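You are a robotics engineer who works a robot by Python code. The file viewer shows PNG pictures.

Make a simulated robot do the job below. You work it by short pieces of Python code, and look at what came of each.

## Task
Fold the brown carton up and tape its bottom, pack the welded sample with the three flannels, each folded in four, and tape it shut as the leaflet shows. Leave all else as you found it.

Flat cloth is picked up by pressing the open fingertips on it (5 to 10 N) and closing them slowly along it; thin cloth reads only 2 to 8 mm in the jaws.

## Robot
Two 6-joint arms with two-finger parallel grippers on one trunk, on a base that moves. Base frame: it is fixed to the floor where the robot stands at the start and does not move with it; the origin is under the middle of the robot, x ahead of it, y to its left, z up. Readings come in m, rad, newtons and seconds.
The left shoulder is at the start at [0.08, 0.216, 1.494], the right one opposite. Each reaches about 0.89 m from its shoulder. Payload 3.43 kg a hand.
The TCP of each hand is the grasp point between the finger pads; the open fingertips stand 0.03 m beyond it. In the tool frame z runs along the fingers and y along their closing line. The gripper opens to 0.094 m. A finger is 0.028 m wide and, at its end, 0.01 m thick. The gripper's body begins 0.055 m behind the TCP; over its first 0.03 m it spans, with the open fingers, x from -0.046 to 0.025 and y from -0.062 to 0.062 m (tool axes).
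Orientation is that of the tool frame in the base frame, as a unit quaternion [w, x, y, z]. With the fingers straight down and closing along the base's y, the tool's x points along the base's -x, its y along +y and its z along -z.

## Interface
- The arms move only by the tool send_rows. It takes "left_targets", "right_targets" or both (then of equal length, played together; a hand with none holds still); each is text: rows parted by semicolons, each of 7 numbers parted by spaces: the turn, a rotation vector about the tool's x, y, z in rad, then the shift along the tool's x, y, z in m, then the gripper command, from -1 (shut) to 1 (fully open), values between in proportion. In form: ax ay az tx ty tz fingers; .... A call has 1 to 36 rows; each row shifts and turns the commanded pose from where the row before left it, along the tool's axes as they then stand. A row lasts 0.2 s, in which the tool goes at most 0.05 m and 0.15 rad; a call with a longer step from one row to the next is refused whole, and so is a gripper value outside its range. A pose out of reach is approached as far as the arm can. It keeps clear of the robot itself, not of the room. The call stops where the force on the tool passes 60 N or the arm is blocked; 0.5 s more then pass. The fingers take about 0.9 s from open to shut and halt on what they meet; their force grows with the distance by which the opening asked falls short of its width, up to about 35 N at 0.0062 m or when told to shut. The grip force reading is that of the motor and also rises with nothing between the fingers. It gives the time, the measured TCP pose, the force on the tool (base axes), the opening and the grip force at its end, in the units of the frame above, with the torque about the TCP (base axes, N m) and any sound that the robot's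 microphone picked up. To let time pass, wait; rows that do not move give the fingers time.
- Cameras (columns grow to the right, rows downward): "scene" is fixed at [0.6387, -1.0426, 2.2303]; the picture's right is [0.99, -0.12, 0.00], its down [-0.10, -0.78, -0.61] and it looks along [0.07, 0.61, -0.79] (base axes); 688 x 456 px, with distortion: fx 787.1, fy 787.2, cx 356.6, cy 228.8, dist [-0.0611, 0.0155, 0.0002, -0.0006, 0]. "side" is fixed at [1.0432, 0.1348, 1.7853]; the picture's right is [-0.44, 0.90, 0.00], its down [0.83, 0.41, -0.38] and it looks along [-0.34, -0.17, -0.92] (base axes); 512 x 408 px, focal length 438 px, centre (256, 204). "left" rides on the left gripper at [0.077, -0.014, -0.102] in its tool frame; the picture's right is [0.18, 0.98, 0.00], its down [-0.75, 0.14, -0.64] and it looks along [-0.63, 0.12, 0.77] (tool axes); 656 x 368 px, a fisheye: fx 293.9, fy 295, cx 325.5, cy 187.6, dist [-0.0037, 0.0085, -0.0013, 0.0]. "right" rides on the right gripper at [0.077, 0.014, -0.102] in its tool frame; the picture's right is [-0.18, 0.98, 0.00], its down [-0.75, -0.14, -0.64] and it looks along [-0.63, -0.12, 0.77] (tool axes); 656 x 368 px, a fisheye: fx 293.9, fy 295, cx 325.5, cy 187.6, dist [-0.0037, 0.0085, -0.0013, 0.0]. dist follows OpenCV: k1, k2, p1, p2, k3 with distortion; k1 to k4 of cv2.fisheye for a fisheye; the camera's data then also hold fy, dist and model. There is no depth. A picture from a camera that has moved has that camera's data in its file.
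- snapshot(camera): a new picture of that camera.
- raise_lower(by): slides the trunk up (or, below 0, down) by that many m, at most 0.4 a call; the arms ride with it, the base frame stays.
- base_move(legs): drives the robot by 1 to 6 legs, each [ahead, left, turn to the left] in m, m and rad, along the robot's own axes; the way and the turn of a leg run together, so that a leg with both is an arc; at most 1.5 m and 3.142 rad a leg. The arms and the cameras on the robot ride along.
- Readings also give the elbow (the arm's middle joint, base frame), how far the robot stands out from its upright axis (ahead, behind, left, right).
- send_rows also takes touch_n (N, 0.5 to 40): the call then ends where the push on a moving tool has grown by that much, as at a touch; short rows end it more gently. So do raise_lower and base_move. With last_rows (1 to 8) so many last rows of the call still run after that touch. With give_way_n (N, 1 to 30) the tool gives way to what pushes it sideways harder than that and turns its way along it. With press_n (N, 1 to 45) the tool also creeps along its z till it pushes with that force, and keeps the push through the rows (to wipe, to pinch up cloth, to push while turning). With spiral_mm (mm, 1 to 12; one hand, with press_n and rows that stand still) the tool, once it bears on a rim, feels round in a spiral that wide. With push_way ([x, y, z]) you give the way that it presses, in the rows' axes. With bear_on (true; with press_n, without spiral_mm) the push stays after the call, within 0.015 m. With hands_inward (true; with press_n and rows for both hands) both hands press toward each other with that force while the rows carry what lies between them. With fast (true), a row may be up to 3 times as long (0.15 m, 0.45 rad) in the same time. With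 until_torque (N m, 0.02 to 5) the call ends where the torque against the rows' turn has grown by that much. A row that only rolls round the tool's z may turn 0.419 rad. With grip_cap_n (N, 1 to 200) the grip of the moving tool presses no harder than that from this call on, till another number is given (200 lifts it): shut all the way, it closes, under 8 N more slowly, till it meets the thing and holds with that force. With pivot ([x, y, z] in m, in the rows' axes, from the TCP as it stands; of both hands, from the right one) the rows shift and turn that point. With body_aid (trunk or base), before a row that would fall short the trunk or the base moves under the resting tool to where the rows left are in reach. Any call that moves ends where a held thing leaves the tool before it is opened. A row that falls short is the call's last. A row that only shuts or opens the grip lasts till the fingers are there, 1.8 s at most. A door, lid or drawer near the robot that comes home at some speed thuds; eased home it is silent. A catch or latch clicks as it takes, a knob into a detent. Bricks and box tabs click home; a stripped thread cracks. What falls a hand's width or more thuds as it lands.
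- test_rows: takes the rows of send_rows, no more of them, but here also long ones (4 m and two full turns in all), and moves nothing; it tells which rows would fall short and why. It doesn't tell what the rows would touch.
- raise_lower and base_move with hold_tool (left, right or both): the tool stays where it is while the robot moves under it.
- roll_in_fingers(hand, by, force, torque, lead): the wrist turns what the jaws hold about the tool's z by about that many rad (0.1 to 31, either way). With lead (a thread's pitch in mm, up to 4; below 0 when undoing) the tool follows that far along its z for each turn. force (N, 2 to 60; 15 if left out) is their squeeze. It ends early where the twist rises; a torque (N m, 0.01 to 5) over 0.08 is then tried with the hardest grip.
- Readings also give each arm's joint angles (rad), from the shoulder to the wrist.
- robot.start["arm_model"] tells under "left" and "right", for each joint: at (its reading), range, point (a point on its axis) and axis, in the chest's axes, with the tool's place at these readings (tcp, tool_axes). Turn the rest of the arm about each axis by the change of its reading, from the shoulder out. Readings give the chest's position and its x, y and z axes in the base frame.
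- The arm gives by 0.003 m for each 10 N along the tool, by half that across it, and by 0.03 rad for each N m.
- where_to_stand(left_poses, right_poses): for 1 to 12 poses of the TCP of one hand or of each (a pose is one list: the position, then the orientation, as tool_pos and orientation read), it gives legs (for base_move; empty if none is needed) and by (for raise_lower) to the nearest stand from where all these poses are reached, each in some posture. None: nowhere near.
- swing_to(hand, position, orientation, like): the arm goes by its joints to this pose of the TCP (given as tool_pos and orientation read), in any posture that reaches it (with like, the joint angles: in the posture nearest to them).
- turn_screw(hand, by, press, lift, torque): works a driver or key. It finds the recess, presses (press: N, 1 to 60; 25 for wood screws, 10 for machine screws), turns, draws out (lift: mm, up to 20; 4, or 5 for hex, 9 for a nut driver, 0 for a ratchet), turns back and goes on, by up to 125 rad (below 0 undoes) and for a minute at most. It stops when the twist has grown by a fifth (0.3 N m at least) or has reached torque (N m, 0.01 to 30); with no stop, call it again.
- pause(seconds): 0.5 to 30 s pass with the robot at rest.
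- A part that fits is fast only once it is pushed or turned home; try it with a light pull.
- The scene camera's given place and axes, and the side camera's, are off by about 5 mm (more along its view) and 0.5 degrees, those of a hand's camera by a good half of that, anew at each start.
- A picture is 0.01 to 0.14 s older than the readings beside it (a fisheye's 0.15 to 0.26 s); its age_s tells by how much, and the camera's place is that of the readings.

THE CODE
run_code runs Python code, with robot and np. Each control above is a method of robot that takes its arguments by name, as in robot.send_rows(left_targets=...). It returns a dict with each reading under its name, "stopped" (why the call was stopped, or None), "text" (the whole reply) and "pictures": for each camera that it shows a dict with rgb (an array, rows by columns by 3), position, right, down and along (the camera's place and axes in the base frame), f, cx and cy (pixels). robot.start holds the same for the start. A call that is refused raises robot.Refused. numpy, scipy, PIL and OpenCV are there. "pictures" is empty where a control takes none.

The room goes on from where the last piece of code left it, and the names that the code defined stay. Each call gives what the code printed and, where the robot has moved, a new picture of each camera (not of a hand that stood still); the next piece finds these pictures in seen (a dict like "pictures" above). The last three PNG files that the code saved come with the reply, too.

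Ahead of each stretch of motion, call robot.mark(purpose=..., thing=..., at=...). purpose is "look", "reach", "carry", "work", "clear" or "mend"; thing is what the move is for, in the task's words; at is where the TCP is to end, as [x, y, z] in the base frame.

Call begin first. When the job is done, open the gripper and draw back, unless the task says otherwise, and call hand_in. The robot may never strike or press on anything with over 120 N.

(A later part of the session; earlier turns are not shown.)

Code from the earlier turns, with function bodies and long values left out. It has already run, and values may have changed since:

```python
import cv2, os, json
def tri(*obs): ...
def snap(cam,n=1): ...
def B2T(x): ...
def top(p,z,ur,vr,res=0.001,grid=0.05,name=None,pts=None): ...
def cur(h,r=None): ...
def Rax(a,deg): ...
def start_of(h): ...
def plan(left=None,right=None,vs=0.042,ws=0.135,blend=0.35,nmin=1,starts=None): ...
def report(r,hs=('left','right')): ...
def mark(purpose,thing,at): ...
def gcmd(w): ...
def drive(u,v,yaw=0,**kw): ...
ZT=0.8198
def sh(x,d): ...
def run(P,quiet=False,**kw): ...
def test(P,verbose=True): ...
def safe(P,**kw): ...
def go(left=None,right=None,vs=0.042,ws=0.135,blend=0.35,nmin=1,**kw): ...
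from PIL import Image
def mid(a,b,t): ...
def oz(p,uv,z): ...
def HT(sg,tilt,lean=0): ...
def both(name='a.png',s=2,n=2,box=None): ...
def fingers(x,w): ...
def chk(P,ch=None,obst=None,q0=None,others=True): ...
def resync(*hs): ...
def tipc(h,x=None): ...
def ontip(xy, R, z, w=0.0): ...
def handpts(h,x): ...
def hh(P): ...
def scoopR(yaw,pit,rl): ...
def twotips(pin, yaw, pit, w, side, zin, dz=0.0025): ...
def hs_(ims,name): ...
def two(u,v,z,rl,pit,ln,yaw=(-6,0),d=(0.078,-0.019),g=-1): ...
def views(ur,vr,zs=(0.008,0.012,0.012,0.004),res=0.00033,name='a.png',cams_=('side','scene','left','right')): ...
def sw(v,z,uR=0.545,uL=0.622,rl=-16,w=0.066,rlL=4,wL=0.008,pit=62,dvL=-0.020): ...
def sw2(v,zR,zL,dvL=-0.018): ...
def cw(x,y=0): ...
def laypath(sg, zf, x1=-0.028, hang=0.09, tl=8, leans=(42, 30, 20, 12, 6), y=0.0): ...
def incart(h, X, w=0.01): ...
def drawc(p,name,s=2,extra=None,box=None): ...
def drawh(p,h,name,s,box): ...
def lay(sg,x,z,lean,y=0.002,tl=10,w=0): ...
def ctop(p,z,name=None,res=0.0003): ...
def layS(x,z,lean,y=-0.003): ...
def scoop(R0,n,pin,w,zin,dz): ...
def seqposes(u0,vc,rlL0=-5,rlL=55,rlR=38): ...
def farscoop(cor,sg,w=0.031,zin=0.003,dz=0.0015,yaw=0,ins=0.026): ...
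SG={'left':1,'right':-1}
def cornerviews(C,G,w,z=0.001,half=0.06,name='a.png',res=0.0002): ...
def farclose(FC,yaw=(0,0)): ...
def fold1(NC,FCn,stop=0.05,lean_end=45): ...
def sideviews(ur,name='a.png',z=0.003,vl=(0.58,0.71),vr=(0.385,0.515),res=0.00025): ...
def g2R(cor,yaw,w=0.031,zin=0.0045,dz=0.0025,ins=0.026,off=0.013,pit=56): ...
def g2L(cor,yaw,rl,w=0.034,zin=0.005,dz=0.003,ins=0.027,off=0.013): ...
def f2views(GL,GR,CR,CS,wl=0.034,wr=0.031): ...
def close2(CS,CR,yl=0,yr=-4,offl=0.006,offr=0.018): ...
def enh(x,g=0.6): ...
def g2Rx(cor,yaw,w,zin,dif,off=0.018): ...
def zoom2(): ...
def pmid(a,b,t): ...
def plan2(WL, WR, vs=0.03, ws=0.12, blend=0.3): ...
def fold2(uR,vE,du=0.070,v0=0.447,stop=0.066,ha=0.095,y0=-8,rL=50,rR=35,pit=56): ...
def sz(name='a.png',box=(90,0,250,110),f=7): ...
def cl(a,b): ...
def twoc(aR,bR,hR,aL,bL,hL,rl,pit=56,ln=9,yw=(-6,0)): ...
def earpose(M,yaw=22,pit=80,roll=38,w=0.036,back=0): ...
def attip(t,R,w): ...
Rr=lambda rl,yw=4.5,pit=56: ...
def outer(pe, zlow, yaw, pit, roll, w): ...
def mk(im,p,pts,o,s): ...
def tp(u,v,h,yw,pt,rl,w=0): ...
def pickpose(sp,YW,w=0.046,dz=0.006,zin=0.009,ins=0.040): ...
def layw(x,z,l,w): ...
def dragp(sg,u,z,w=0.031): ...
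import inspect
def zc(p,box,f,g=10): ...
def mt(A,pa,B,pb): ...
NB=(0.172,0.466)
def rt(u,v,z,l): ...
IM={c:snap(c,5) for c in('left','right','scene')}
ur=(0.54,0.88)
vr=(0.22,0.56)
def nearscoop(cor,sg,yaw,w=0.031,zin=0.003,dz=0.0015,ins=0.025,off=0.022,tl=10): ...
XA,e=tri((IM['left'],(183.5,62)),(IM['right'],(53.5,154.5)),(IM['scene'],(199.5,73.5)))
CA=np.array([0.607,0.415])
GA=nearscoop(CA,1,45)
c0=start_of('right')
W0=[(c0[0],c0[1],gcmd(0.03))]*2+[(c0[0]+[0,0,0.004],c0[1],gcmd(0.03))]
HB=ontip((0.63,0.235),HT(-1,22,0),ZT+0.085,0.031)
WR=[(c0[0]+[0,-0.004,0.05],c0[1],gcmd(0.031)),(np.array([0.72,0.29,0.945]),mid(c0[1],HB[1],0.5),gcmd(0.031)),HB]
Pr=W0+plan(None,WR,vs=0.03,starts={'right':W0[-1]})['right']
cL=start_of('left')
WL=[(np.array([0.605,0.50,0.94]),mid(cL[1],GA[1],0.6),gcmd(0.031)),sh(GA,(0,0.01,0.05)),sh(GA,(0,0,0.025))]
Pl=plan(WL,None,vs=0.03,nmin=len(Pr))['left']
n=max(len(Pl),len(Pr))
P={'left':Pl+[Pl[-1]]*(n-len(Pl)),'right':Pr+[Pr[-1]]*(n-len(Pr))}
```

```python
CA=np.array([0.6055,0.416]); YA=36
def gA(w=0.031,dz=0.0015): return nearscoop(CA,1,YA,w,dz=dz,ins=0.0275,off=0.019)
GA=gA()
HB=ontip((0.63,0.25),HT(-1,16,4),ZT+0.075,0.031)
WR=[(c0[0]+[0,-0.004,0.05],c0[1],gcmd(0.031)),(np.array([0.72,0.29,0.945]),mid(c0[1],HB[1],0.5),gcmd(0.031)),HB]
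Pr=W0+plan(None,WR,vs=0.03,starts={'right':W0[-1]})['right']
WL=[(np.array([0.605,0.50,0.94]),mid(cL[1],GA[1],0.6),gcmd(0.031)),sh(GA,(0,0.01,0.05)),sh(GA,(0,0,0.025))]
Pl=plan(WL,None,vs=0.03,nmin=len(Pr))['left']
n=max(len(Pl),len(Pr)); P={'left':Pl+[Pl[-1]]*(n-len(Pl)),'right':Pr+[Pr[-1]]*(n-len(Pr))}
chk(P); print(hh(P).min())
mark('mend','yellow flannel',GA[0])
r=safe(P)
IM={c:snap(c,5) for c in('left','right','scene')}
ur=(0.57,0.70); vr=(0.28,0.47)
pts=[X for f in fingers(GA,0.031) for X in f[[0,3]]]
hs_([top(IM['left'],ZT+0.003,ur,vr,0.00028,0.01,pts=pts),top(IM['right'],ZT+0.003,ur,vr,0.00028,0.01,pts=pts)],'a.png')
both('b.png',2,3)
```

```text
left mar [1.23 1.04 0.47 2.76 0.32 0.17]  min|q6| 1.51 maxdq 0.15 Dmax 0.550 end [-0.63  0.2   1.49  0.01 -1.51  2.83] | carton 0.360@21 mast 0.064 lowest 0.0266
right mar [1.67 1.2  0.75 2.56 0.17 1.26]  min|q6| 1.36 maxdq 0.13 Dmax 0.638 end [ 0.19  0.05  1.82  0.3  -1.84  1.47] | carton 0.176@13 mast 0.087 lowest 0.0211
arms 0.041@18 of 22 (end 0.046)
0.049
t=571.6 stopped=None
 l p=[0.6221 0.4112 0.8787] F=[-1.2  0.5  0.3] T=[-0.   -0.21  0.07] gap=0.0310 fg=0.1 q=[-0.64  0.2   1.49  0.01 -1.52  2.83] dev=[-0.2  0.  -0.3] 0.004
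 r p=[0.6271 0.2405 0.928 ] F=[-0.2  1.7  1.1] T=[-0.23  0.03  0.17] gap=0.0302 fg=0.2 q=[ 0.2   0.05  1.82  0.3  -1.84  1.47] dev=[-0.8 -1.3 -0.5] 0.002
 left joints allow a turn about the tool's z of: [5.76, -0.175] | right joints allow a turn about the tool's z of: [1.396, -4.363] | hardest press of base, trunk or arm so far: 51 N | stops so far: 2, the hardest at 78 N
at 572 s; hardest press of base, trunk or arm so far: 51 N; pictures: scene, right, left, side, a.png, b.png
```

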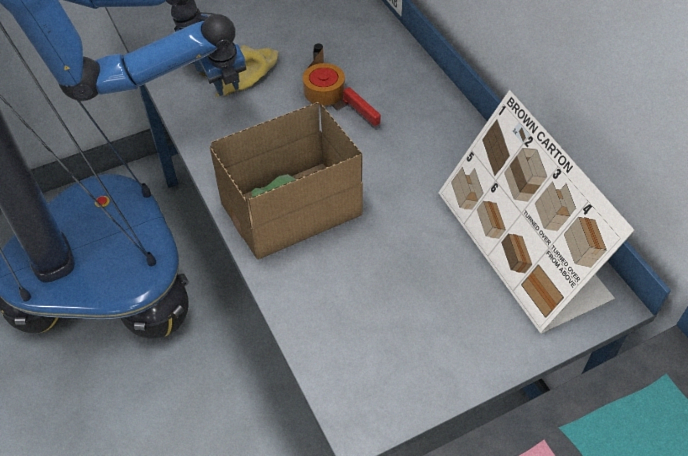

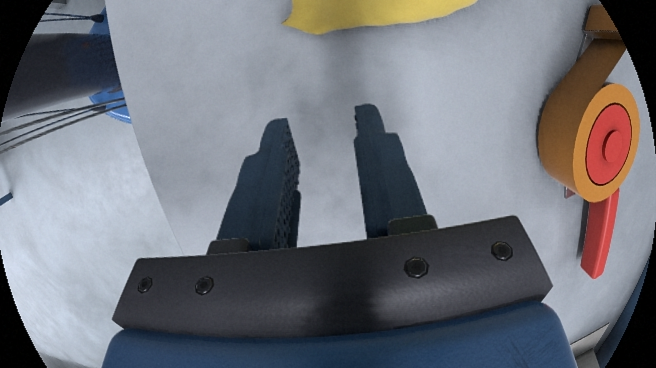

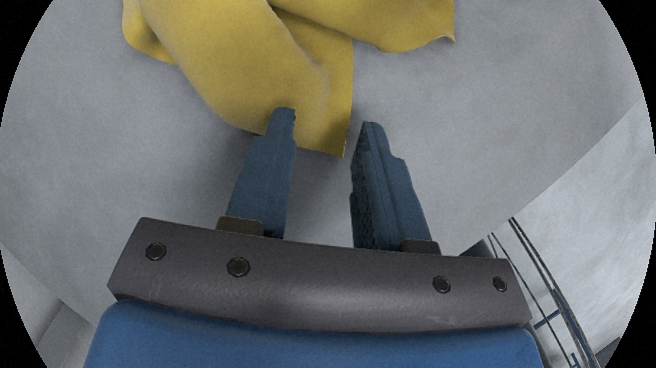

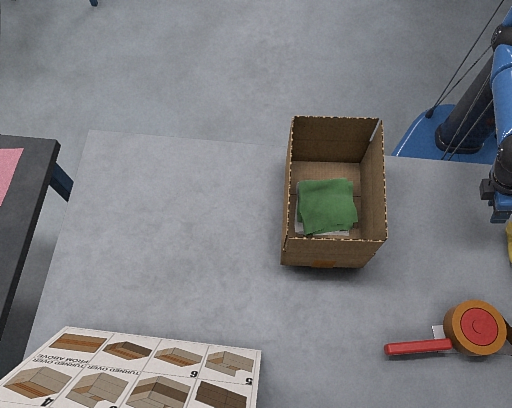

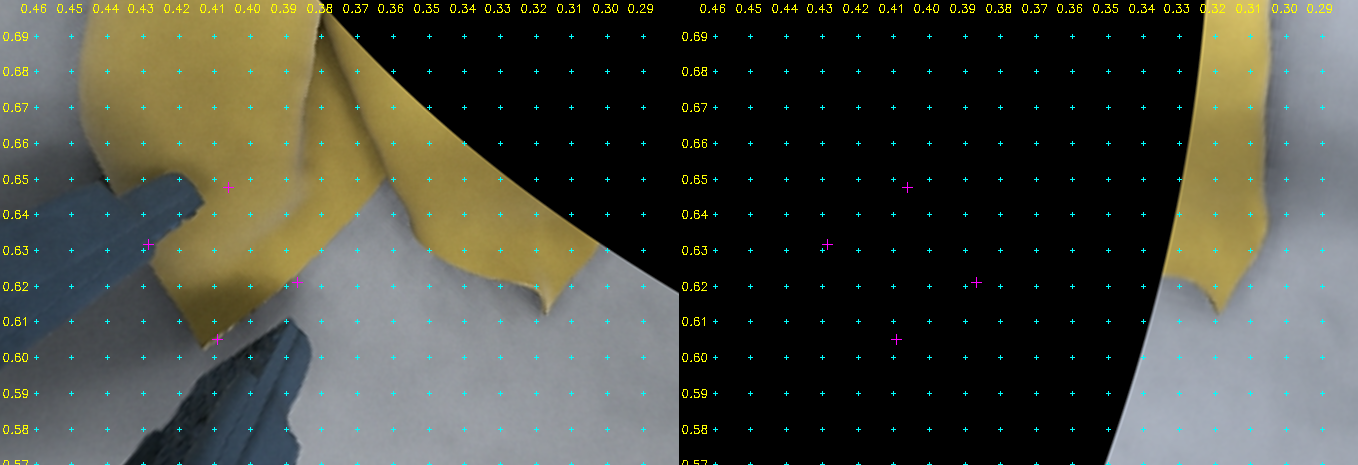

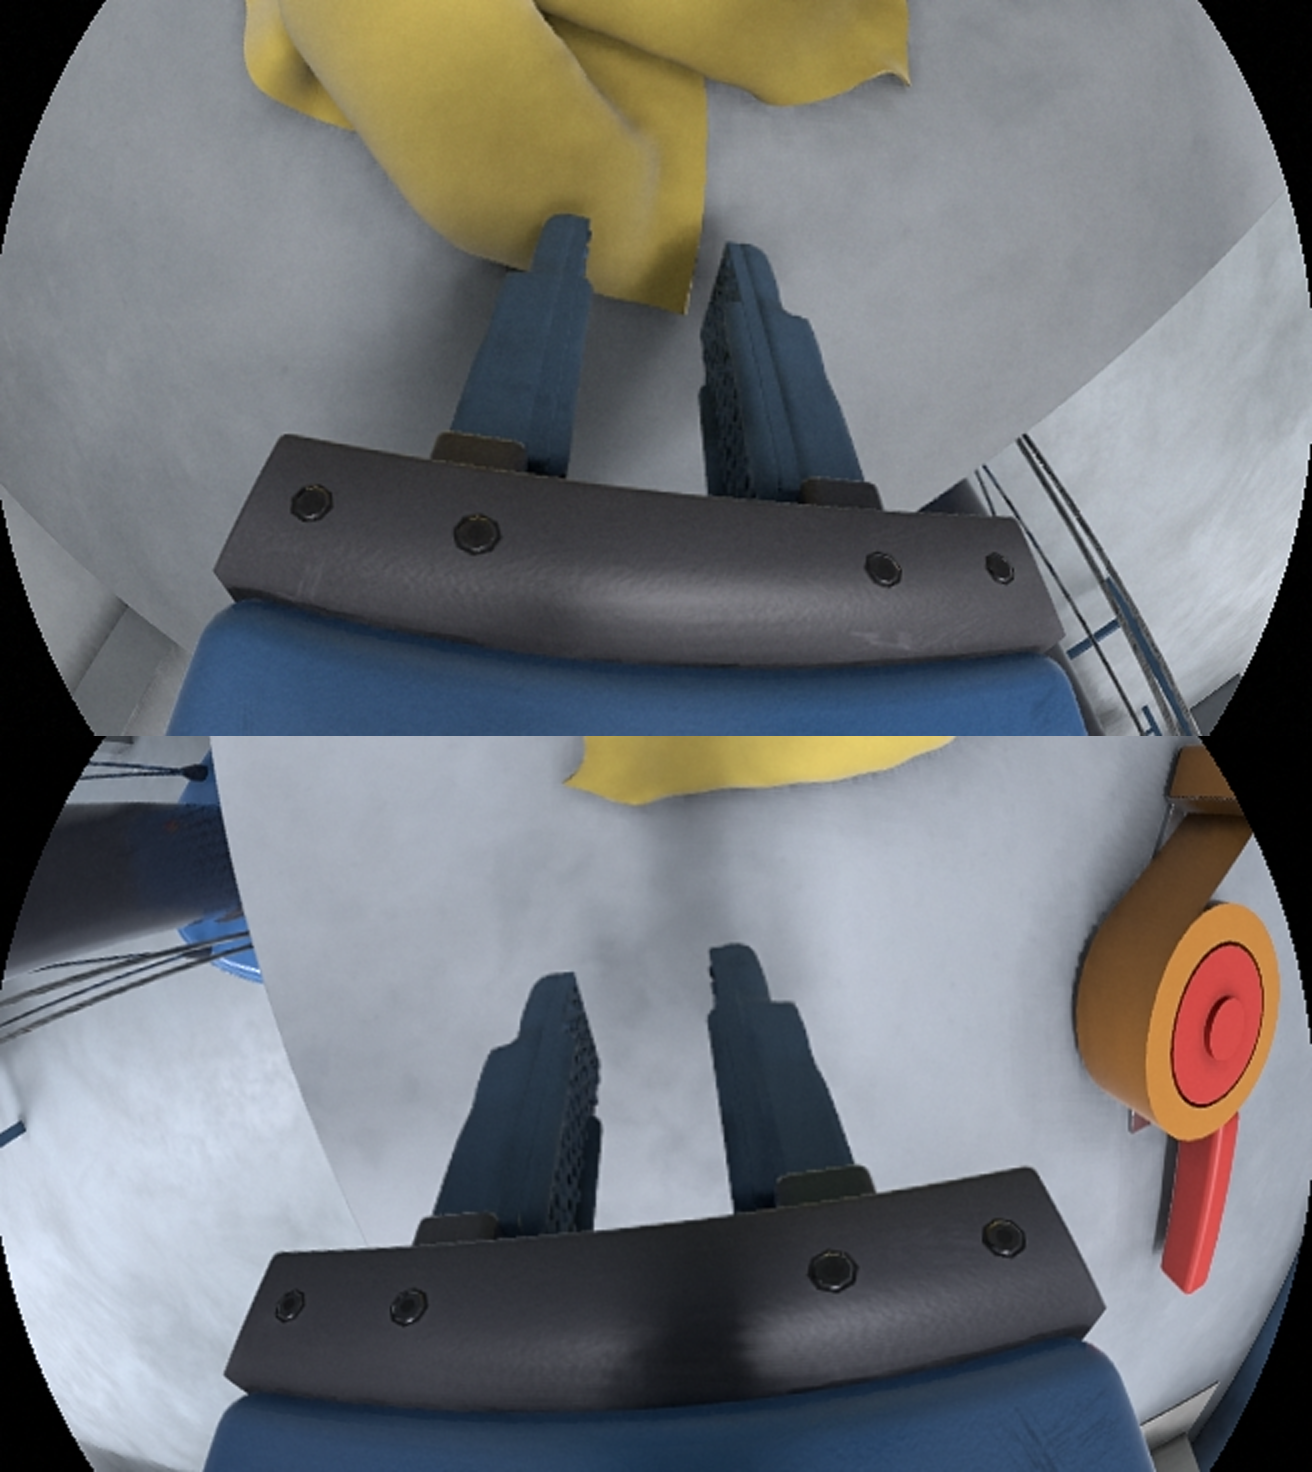

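```python
CA=np.array([0.602,0.412]); GA=gA()
r=go([sh(GA,(0,0,0.001))],None,vs=0.012,quiet=True)
ws_=[0.031]*2+[0.026,0.021,0.017,0.013]
X=[sh(gA(w,0.0015*(0.6+0.4*w/0.031)),(0,0,0.001)) for w in ws_]; X+=[X[-1][:2]+(-1,)]*2
r=run({'left':X},press_n=6)
IM={c:snap(c,4) for c in('left',)}
Image.fromarray(cv2.resize(IM['left']['rgb'][0:240,130:530],None,fx=3,fy=3,interpolation=cv2.INTER_CUBIC)).save('b.png'); print(tipc('left'))
```

```text
t=579.1 stopped=None
 l p=[0.6262 0.4108 0.8527] F=[-2.5 -0.8  5.4] T=[ 0.11 -0.49  0.06] gap=0.0034 fg=6.3 q=[-0.64  0.2   1.4  -0.01 -1.42  2.84]
 left joints allow a turn about the tool's z of: [5.76, -0.175] | hardest press of base, trunk or arm so far: 51 N | stops so far: 2, the hardest at 78 N
[0.631  0.4078 0.8232]
at 579 s; hardest press of base, trunk or arm so far: 51 N; pictures: scene, left, side, b.png
```

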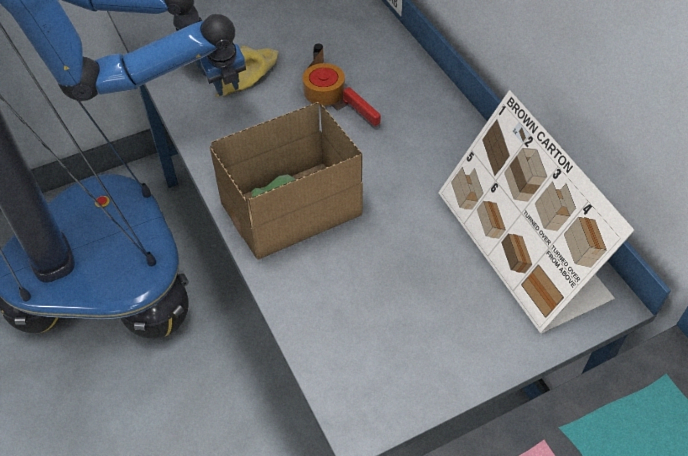

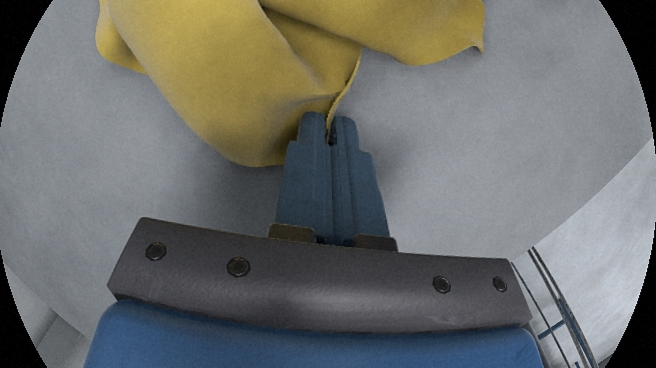

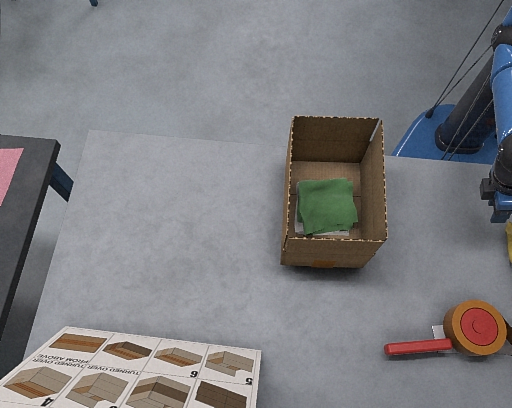

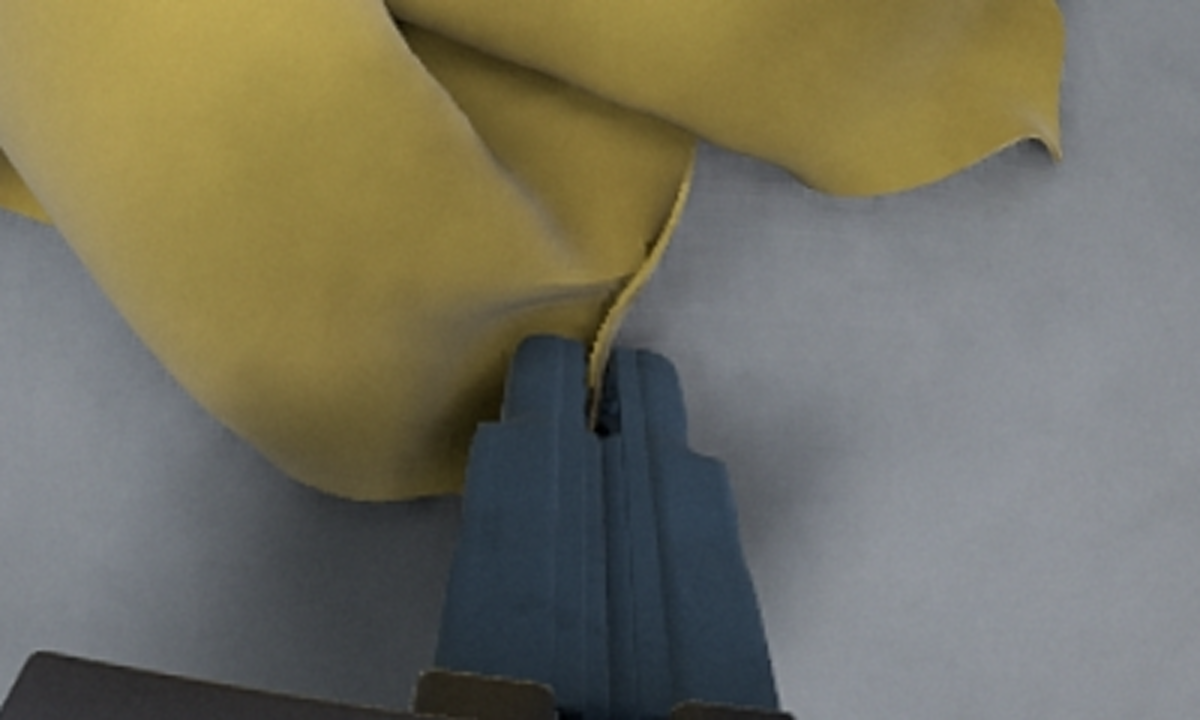

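```python
resync()
t0=tipc('left'); R0=cur('left')[1]
WL=[attip(t0+[0,0.003,0.016],R0,0),ontip((0.620,0.465),Rax('z',18)@HT(1,10,0),ZT+0.028),ontip((0.622,0.528),Rax('z',0)@HT(1,10,0),ZT+0.022)]
HB=ontip((0.628,0.325),HT(-1,12,0),ZT+0.04,0.031)
P=plan(WL,[sh(start_of('right'),(0,0.015,-0.003)),HB],vs=0.018); chk(P); print(hh(P))
mark('mend','yellow flannel',WL[-1][0])
if hh(P).min()>0.035: r=safe(P)
IM={c:snap(c,5) for c in('left','right','scene')}
ur=(0.57,0.72); vr=(0.28,0.44)
hs_([top(IM['right'],ZT+0.003,ur,vr,0.00028,0.01),top(IM['scene'],ZT+0.003,(0.55,0.85),(0.27,0.59),0.00056,0.02)],'a.png')
both('b.png',2,3)
```

```text
left mar [1.23 1.25 0.96 2.7  0.36 0.17]  min|q6| 1.44 maxdq 0.13 Dmax 0.565 end [-0.31  0.09  1.61  0.17 -1.65  1.9 ] | carton 0.358@0 mast 0.064 lowest 0.0067
right mar [1.68 1.19 0.75 2.56 0.17 1.34]  min|q6| 1.75 maxdq 0.03 Dmax 0.506 end [-0.05  0.06  1.7   0.21 -1.75  1.66] | carton 0.179@0 mast 0.087 lowest 0.0400
arms 0.038@4 of 10 (end 0.051)
[0.063 0.051 0.048 0.046 0.048 0.049 0.053 0.057 0.061 0.063]
t=581.6 stopped=None
 l p=[0.6219 0.5347 0.8708] F=[ 0.4 -1.4  0.4] T=[ 0.25 -0.2   0.02] gap=0.0018 fg=34.8 q=[-0.31  0.09  1.61  0.16 -1.64  1.89] dev=[-0.1  1.5 -3. ] 0.004
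 r p=[0.6285 0.3184 0.892 ] F=[-0.7 -0.6  1.2] T=[ 0.01  0.02 -0.01] gap=0.0302 fg=0.1 q=[-0.05  0.06  1.7   0.22 -1.74  1.66] dev=[ 0.5 -0.4 -0.1] 0.007
 left joints allow a turn about the tool's z of: [4.887, -1.047] | right joints allow a turn about the tool's z of: [1.222, -4.538] | hardest press of base, trunk or arm so far: 51 N | stops so far: 2, the hardest at 78 N
at 582 s; hardest press of base, trunk or arm so far: 51 N; pictures: scene, right, left, side, a.png, b.png
```

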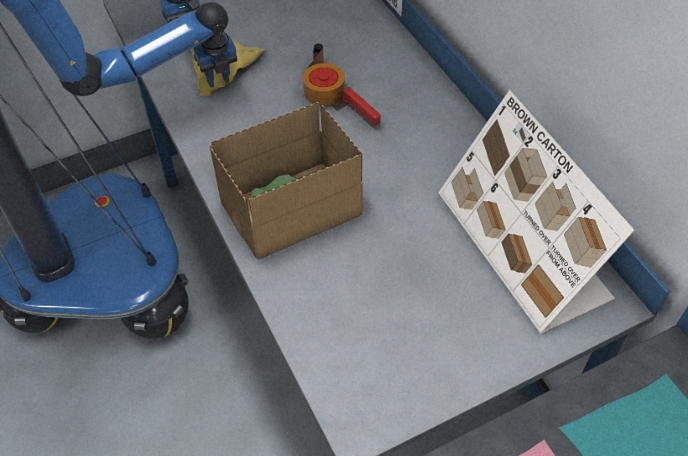

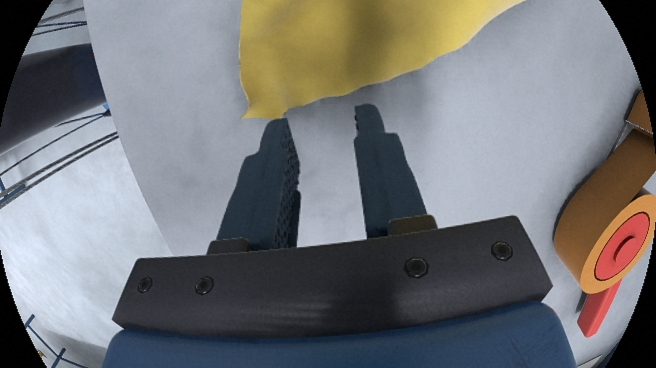

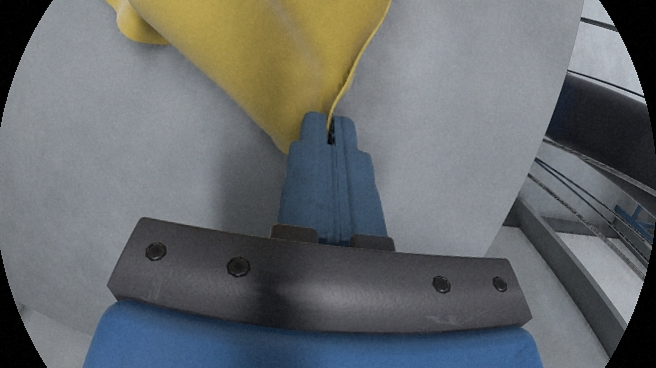

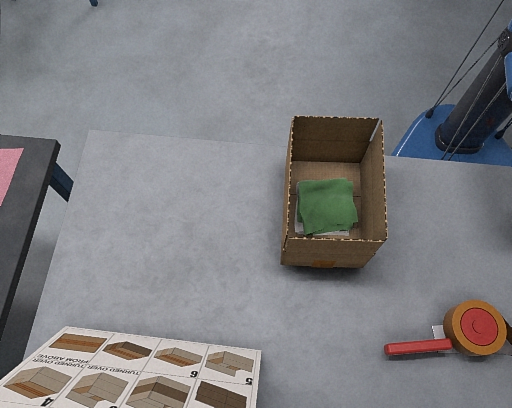

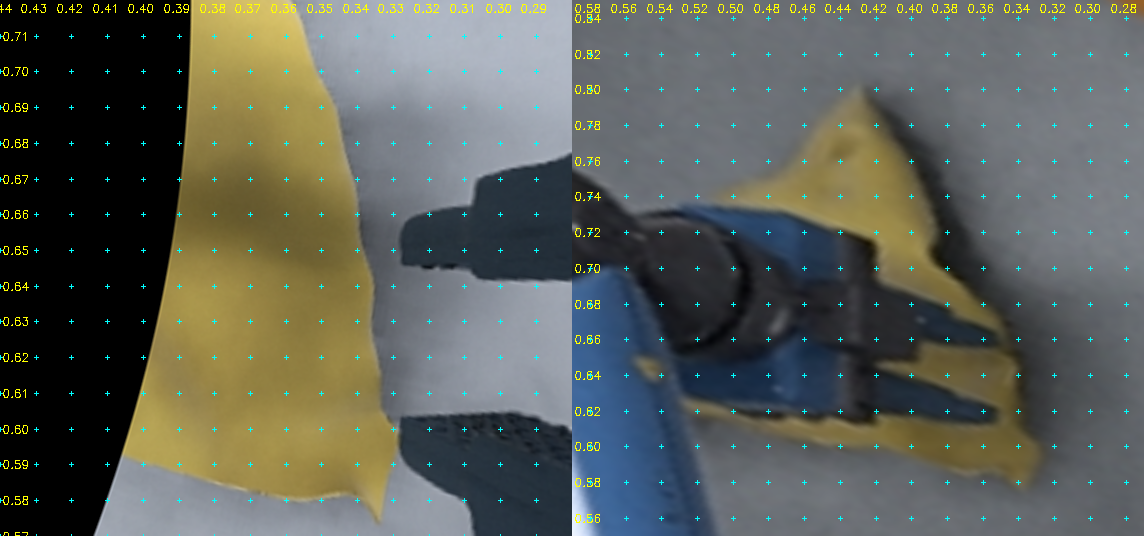

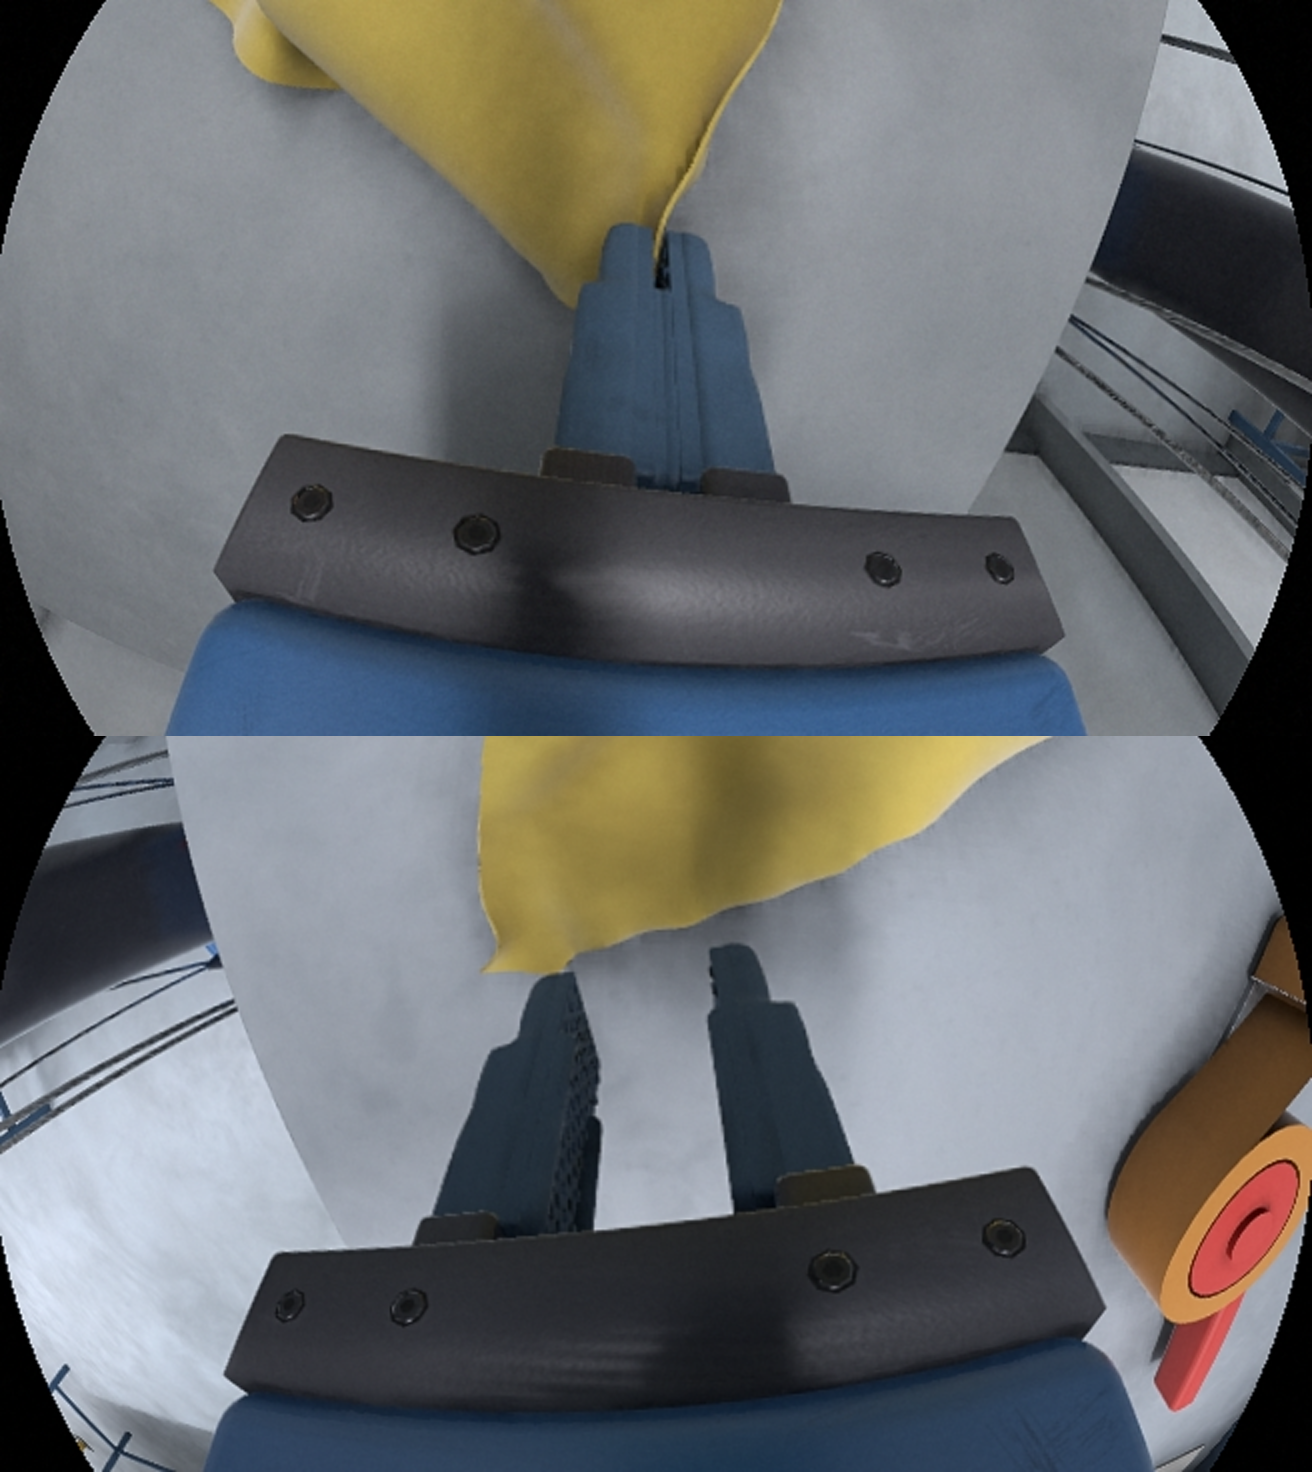

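```python
ps=snap('scene',10)
Image.fromarray(zc(ps,(170,20,280,105),10,5)).save('a.png')
hs_([top(IM['left'],ZT+0.008,(0.55,0.80),(0.40,0.60),0.0004,0.02)],'b.png')
```

```text
at 582 s; hardest press of base, trunk or arm so far: 51 N; pictures: a.png, b.png
```

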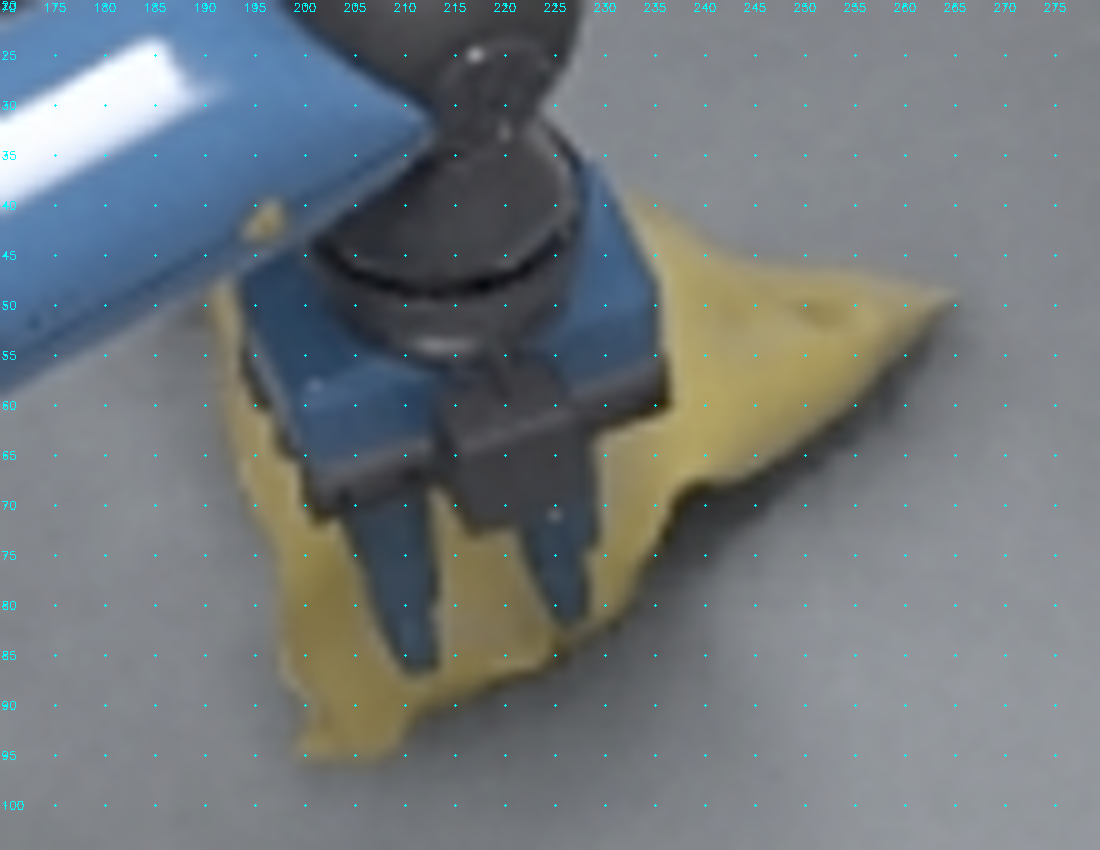

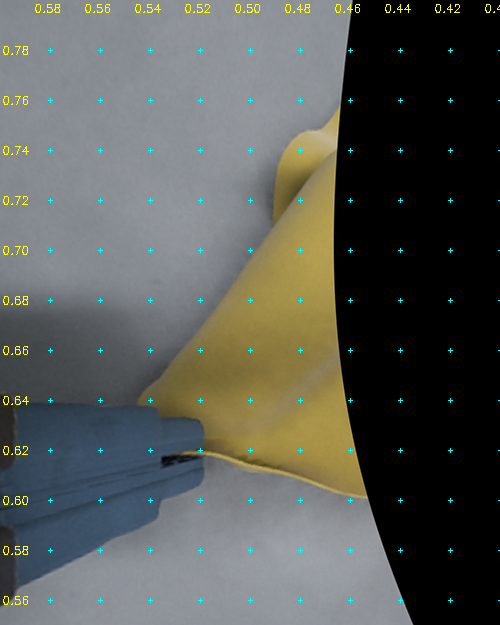

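```python
CB=np.array([0.579,0.332]); YB=-4
def gB(w=0.031,dz=0.0015): return nearscoop(CB,-1,YB,w,dz=dz,ins=0.0255,off=0.021)
GB=gB()
P=plan(None,[sh(GB,(0,0,0.018)),sh(GB,(0,0,0.001))],vs=0.016); chk(P); print(hh({'left':[start_of('left')],'right':[GB]}))
mark('mend','yellow flannel',GB[0])
r=safe(P,quiet=True)
pts=[X for f in fingers(GB,0.031) for X in f[[0,3]]]
top(snap('right',3),ZT+0.003,(0.55,0.65),(0.30,0.40),0.0002,0.01,'a.png',pts=pts)
report(r)
```

```text
right mar [1.7  1.08 0.79 2.65 0.27 1.18]  min|q6| 1.58 maxdq 0.04 Dmax 0.503 end [-0.17 -0.07  1.73  0.16 -1.58  1.82] | carton 0.261@0 mast 0.069 lowest 0.0026
arms 0.024@5 of 7 (end 0.024)
[0.033]
t=583.5 stopped=None
 l p=[0.6221 0.5343 0.8708] F=[ 0.2 -1.6  0.5] T=[ 0.26 -0.24  0.02] gap=0.0018 fg=34.7 q=[-0.31  0.09  1.61  0.16 -1.64  1.9 ] dev=[ 0.1  1.1 -3. ] 0.004
 r p=[0.5894 0.3466 0.8546] F=[-0.2  1.9  1.8] T=[-0.15  0.03  0.12] gap=0.0302 fg=0.1 q=[-0.17 -0.07  1.74  0.16 -1.58  1.81] dev=[ 0.6 -0.5 -0.4] 0.006
 right joints allow a turn about the tool's z of: [1.047, -4.712] | hardest press of base, trunk or arm so far: 51 N | stops so far: 2, the hardest at 78 N
at 584 s; hardest press of base, trunk or arm so far: 51 N; pictures: scene, right, side, a.png
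```

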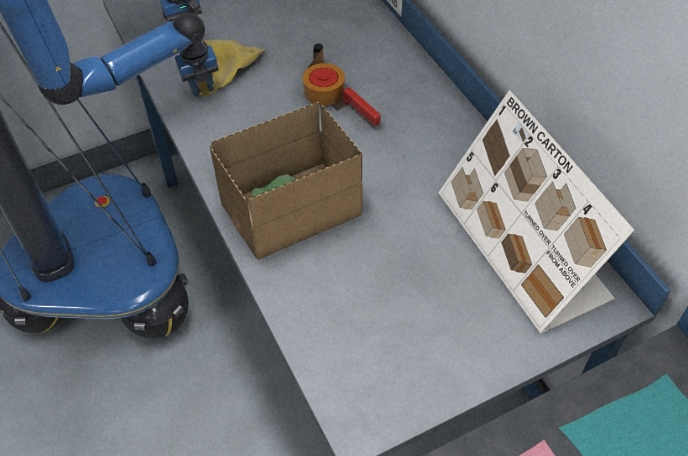

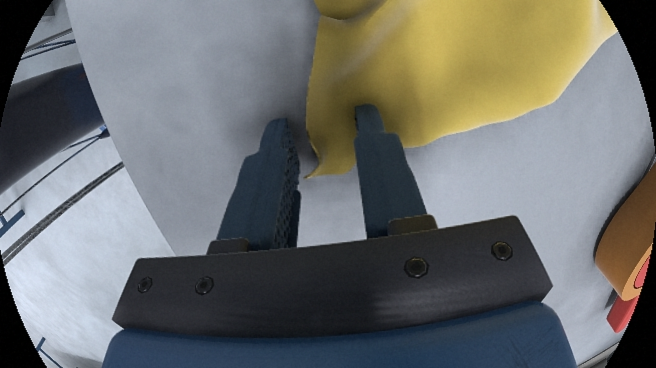

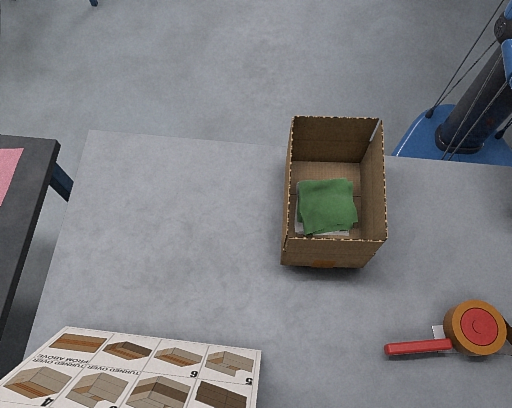

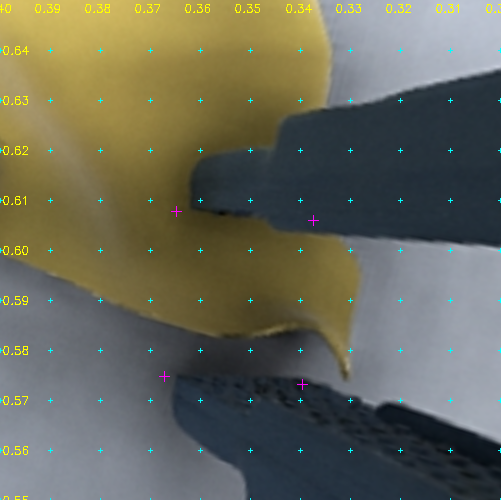

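```python
X=[sh(gB(w,0.0015*(0.6+0.4*w/0.031)),(0,0,0.001)) for w in ws_]; X+=[X[-1][:2]+(-1,)]*2
r=run({'right':X},press_n=6)
zoom2(); print(tipc('left'),tipc('right'))
resync()
VC=0.435; HW=0.106
def two(u,z,l,hw=HW,tl=10,w=0): return {h:ontip((u,VC+SG[h]*hw),HT(SG[h],tl,l),ZT+z,w) for h in('left','right')}
K=[two(0.615,0.05,6,0.100),two(0.65,0.14,22,0.104),two(0.675,0.22,34),two(0.68,0.275,40)]
K[0]['right']=ontip((0.598,0.342),HT(-1,10,4),ZT+0.04)
P=plan([k['left'] for k in K],[k['right'] for k in K],vs=0.026); chk(P); print(hh(P)); test(P)
```

```text
t=585.9 stopped=None
 r p=[0.5988 0.3472 0.8536] F=[ 0.  -0.8  8.2] T=[-0.11  0.01  0.  ] gap=0.0018 fg=35.0 q=[-0.17 -0.06  1.72  0.16 -1.55  1.81]
 right joints allow a turn about the tool's z of: [1.047, -4.712] | hardest press of base, trunk or arm so far: 51 N | stops so far: 2, the hardest at 78 N
[0.6218 0.5293 0.8415] [0.6013 0.3523 0.8241]
left mar [1.48 1.14 0.23 2.7  0.31 1.04]  min|q6| 1.64 maxdq 0.10 Dmax 0.516 end [-0.39  0.07  2.34 -0.12 -1.7   1.96] | carton 0.476@0 mast 0.070 lowest 0.0270
right mar [1.71 1.09 0.17 2.7  0.3  1.2 ]  min|q6| 1.58 maxdq 0.08 Dmax 0.496 end [-0.15  0.02  2.4   0.04 -1.71  1.8 ] | carton 0.274@5 mast 0.070 lowest 0.0104
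arms 0.027@0 of 13 (end 0.042)
[0.037 0.044 0.051 0.054 0.056 0.058 0.059 0.059 0.058 0.057 0.056 0.055 0.055]
TEST: every row is in reach
at 586 s; hardest press of base, trunk or arm so far: 51 N; pictures: scene, right, side, a.png
```

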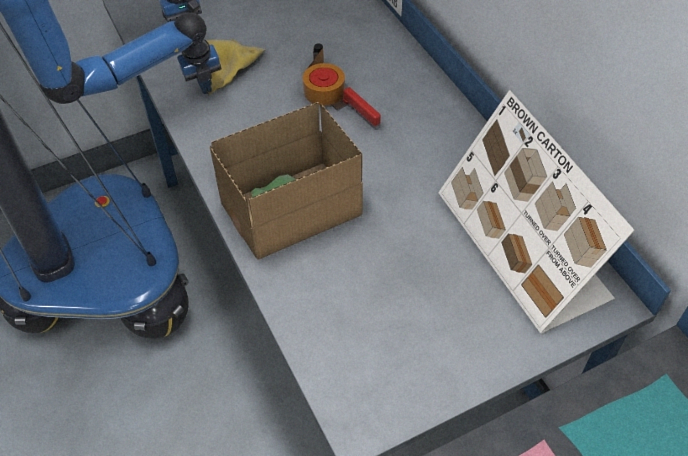

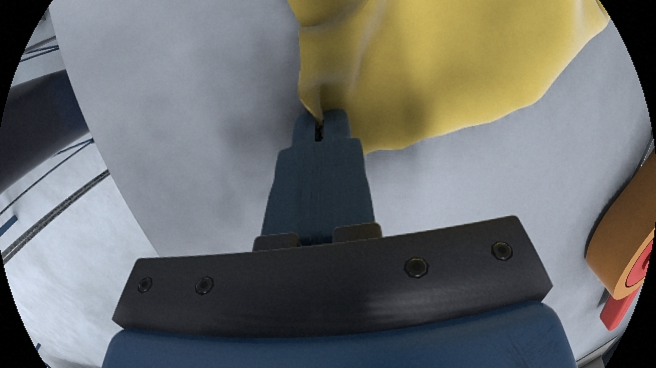

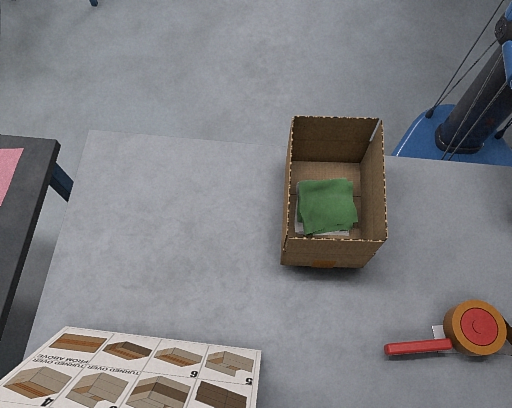

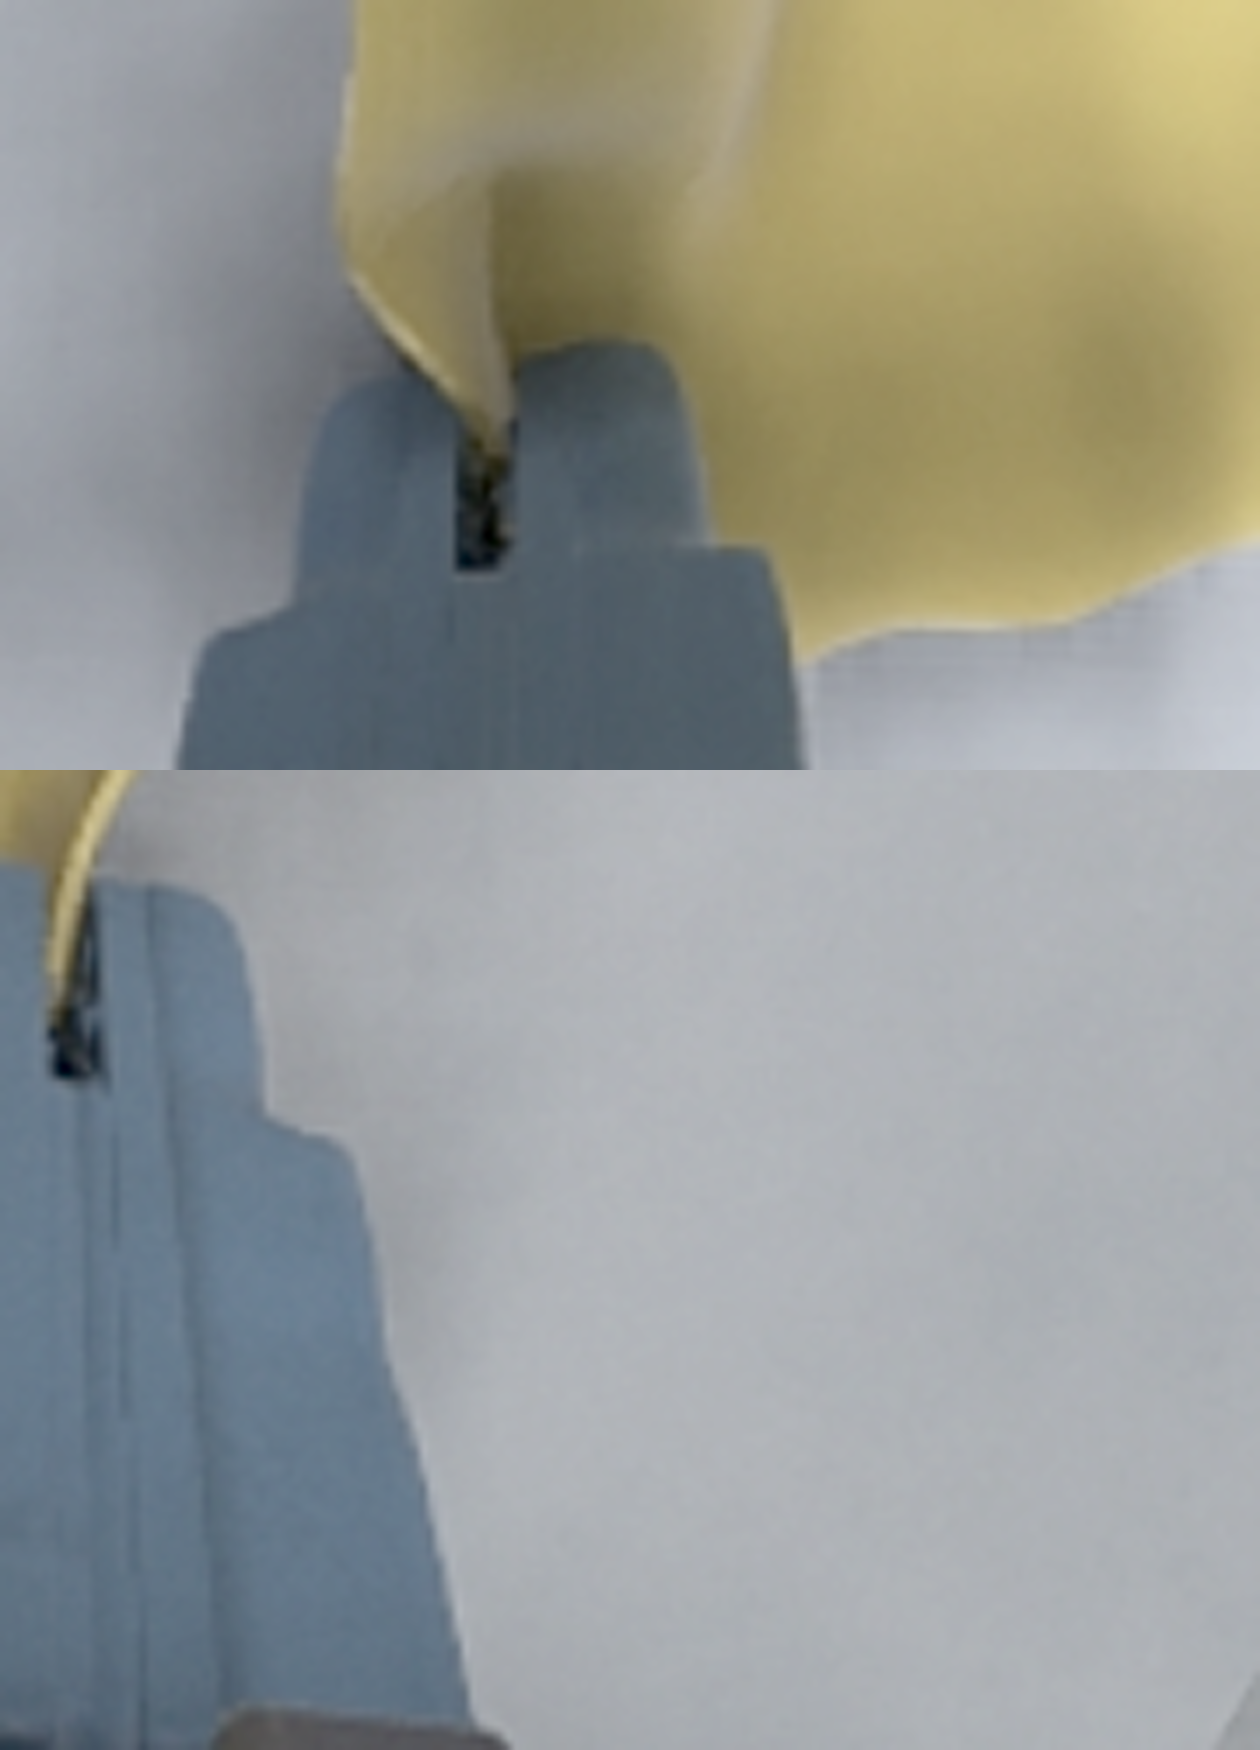

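```python
K[-1]=two(0.672,0.272,40); K[-2]=two(0.672,0.22,34)
P=plan([k['left'] for k in K],[k['right'] for k in K],vs=0.024)
mark('mend','yellow flannel',K[-1]['right'][0])
r=safe(P)
both('b.png',2,3); sz('c.png',(150,0,310,110))
```

```text
t=589.1 stopped=None
 l p=[0.6534 0.5445 1.1222] F=[ 0.1 -1.6  0. ] T=[ 0.09 -0.    0.14] gap=0.0018 fg=35.8 q=[-0.4   0.04  2.36 -0.13 -1.69  1.97] dev=[ 0.7 -0.5 -0.6] 0.007
 r p=[0.6532 0.3245 1.1197] F=[-0.2  1.1 -0.7] T=[0.08 0.07 0.01] gap=0.0018 fg=35.8 q=[-0.15 -0.01  2.41  0.04 -1.7   1.8 ] dev=[ 0.5 -0.5 -3.1] 0.007
 left joints allow a turn about the tool's z of: [4.887, -1.047] | right joints allow a turn about the tool's z of: [1.047, -4.712] | hardest press of base, trunk or arm so far: 51 N | stops so far: 2, the hardest at 78 N
at 592 s; hardest press of base, trunk or arm so far: 51 N; pictures: scene, right, left, side, b.png, c.png
```

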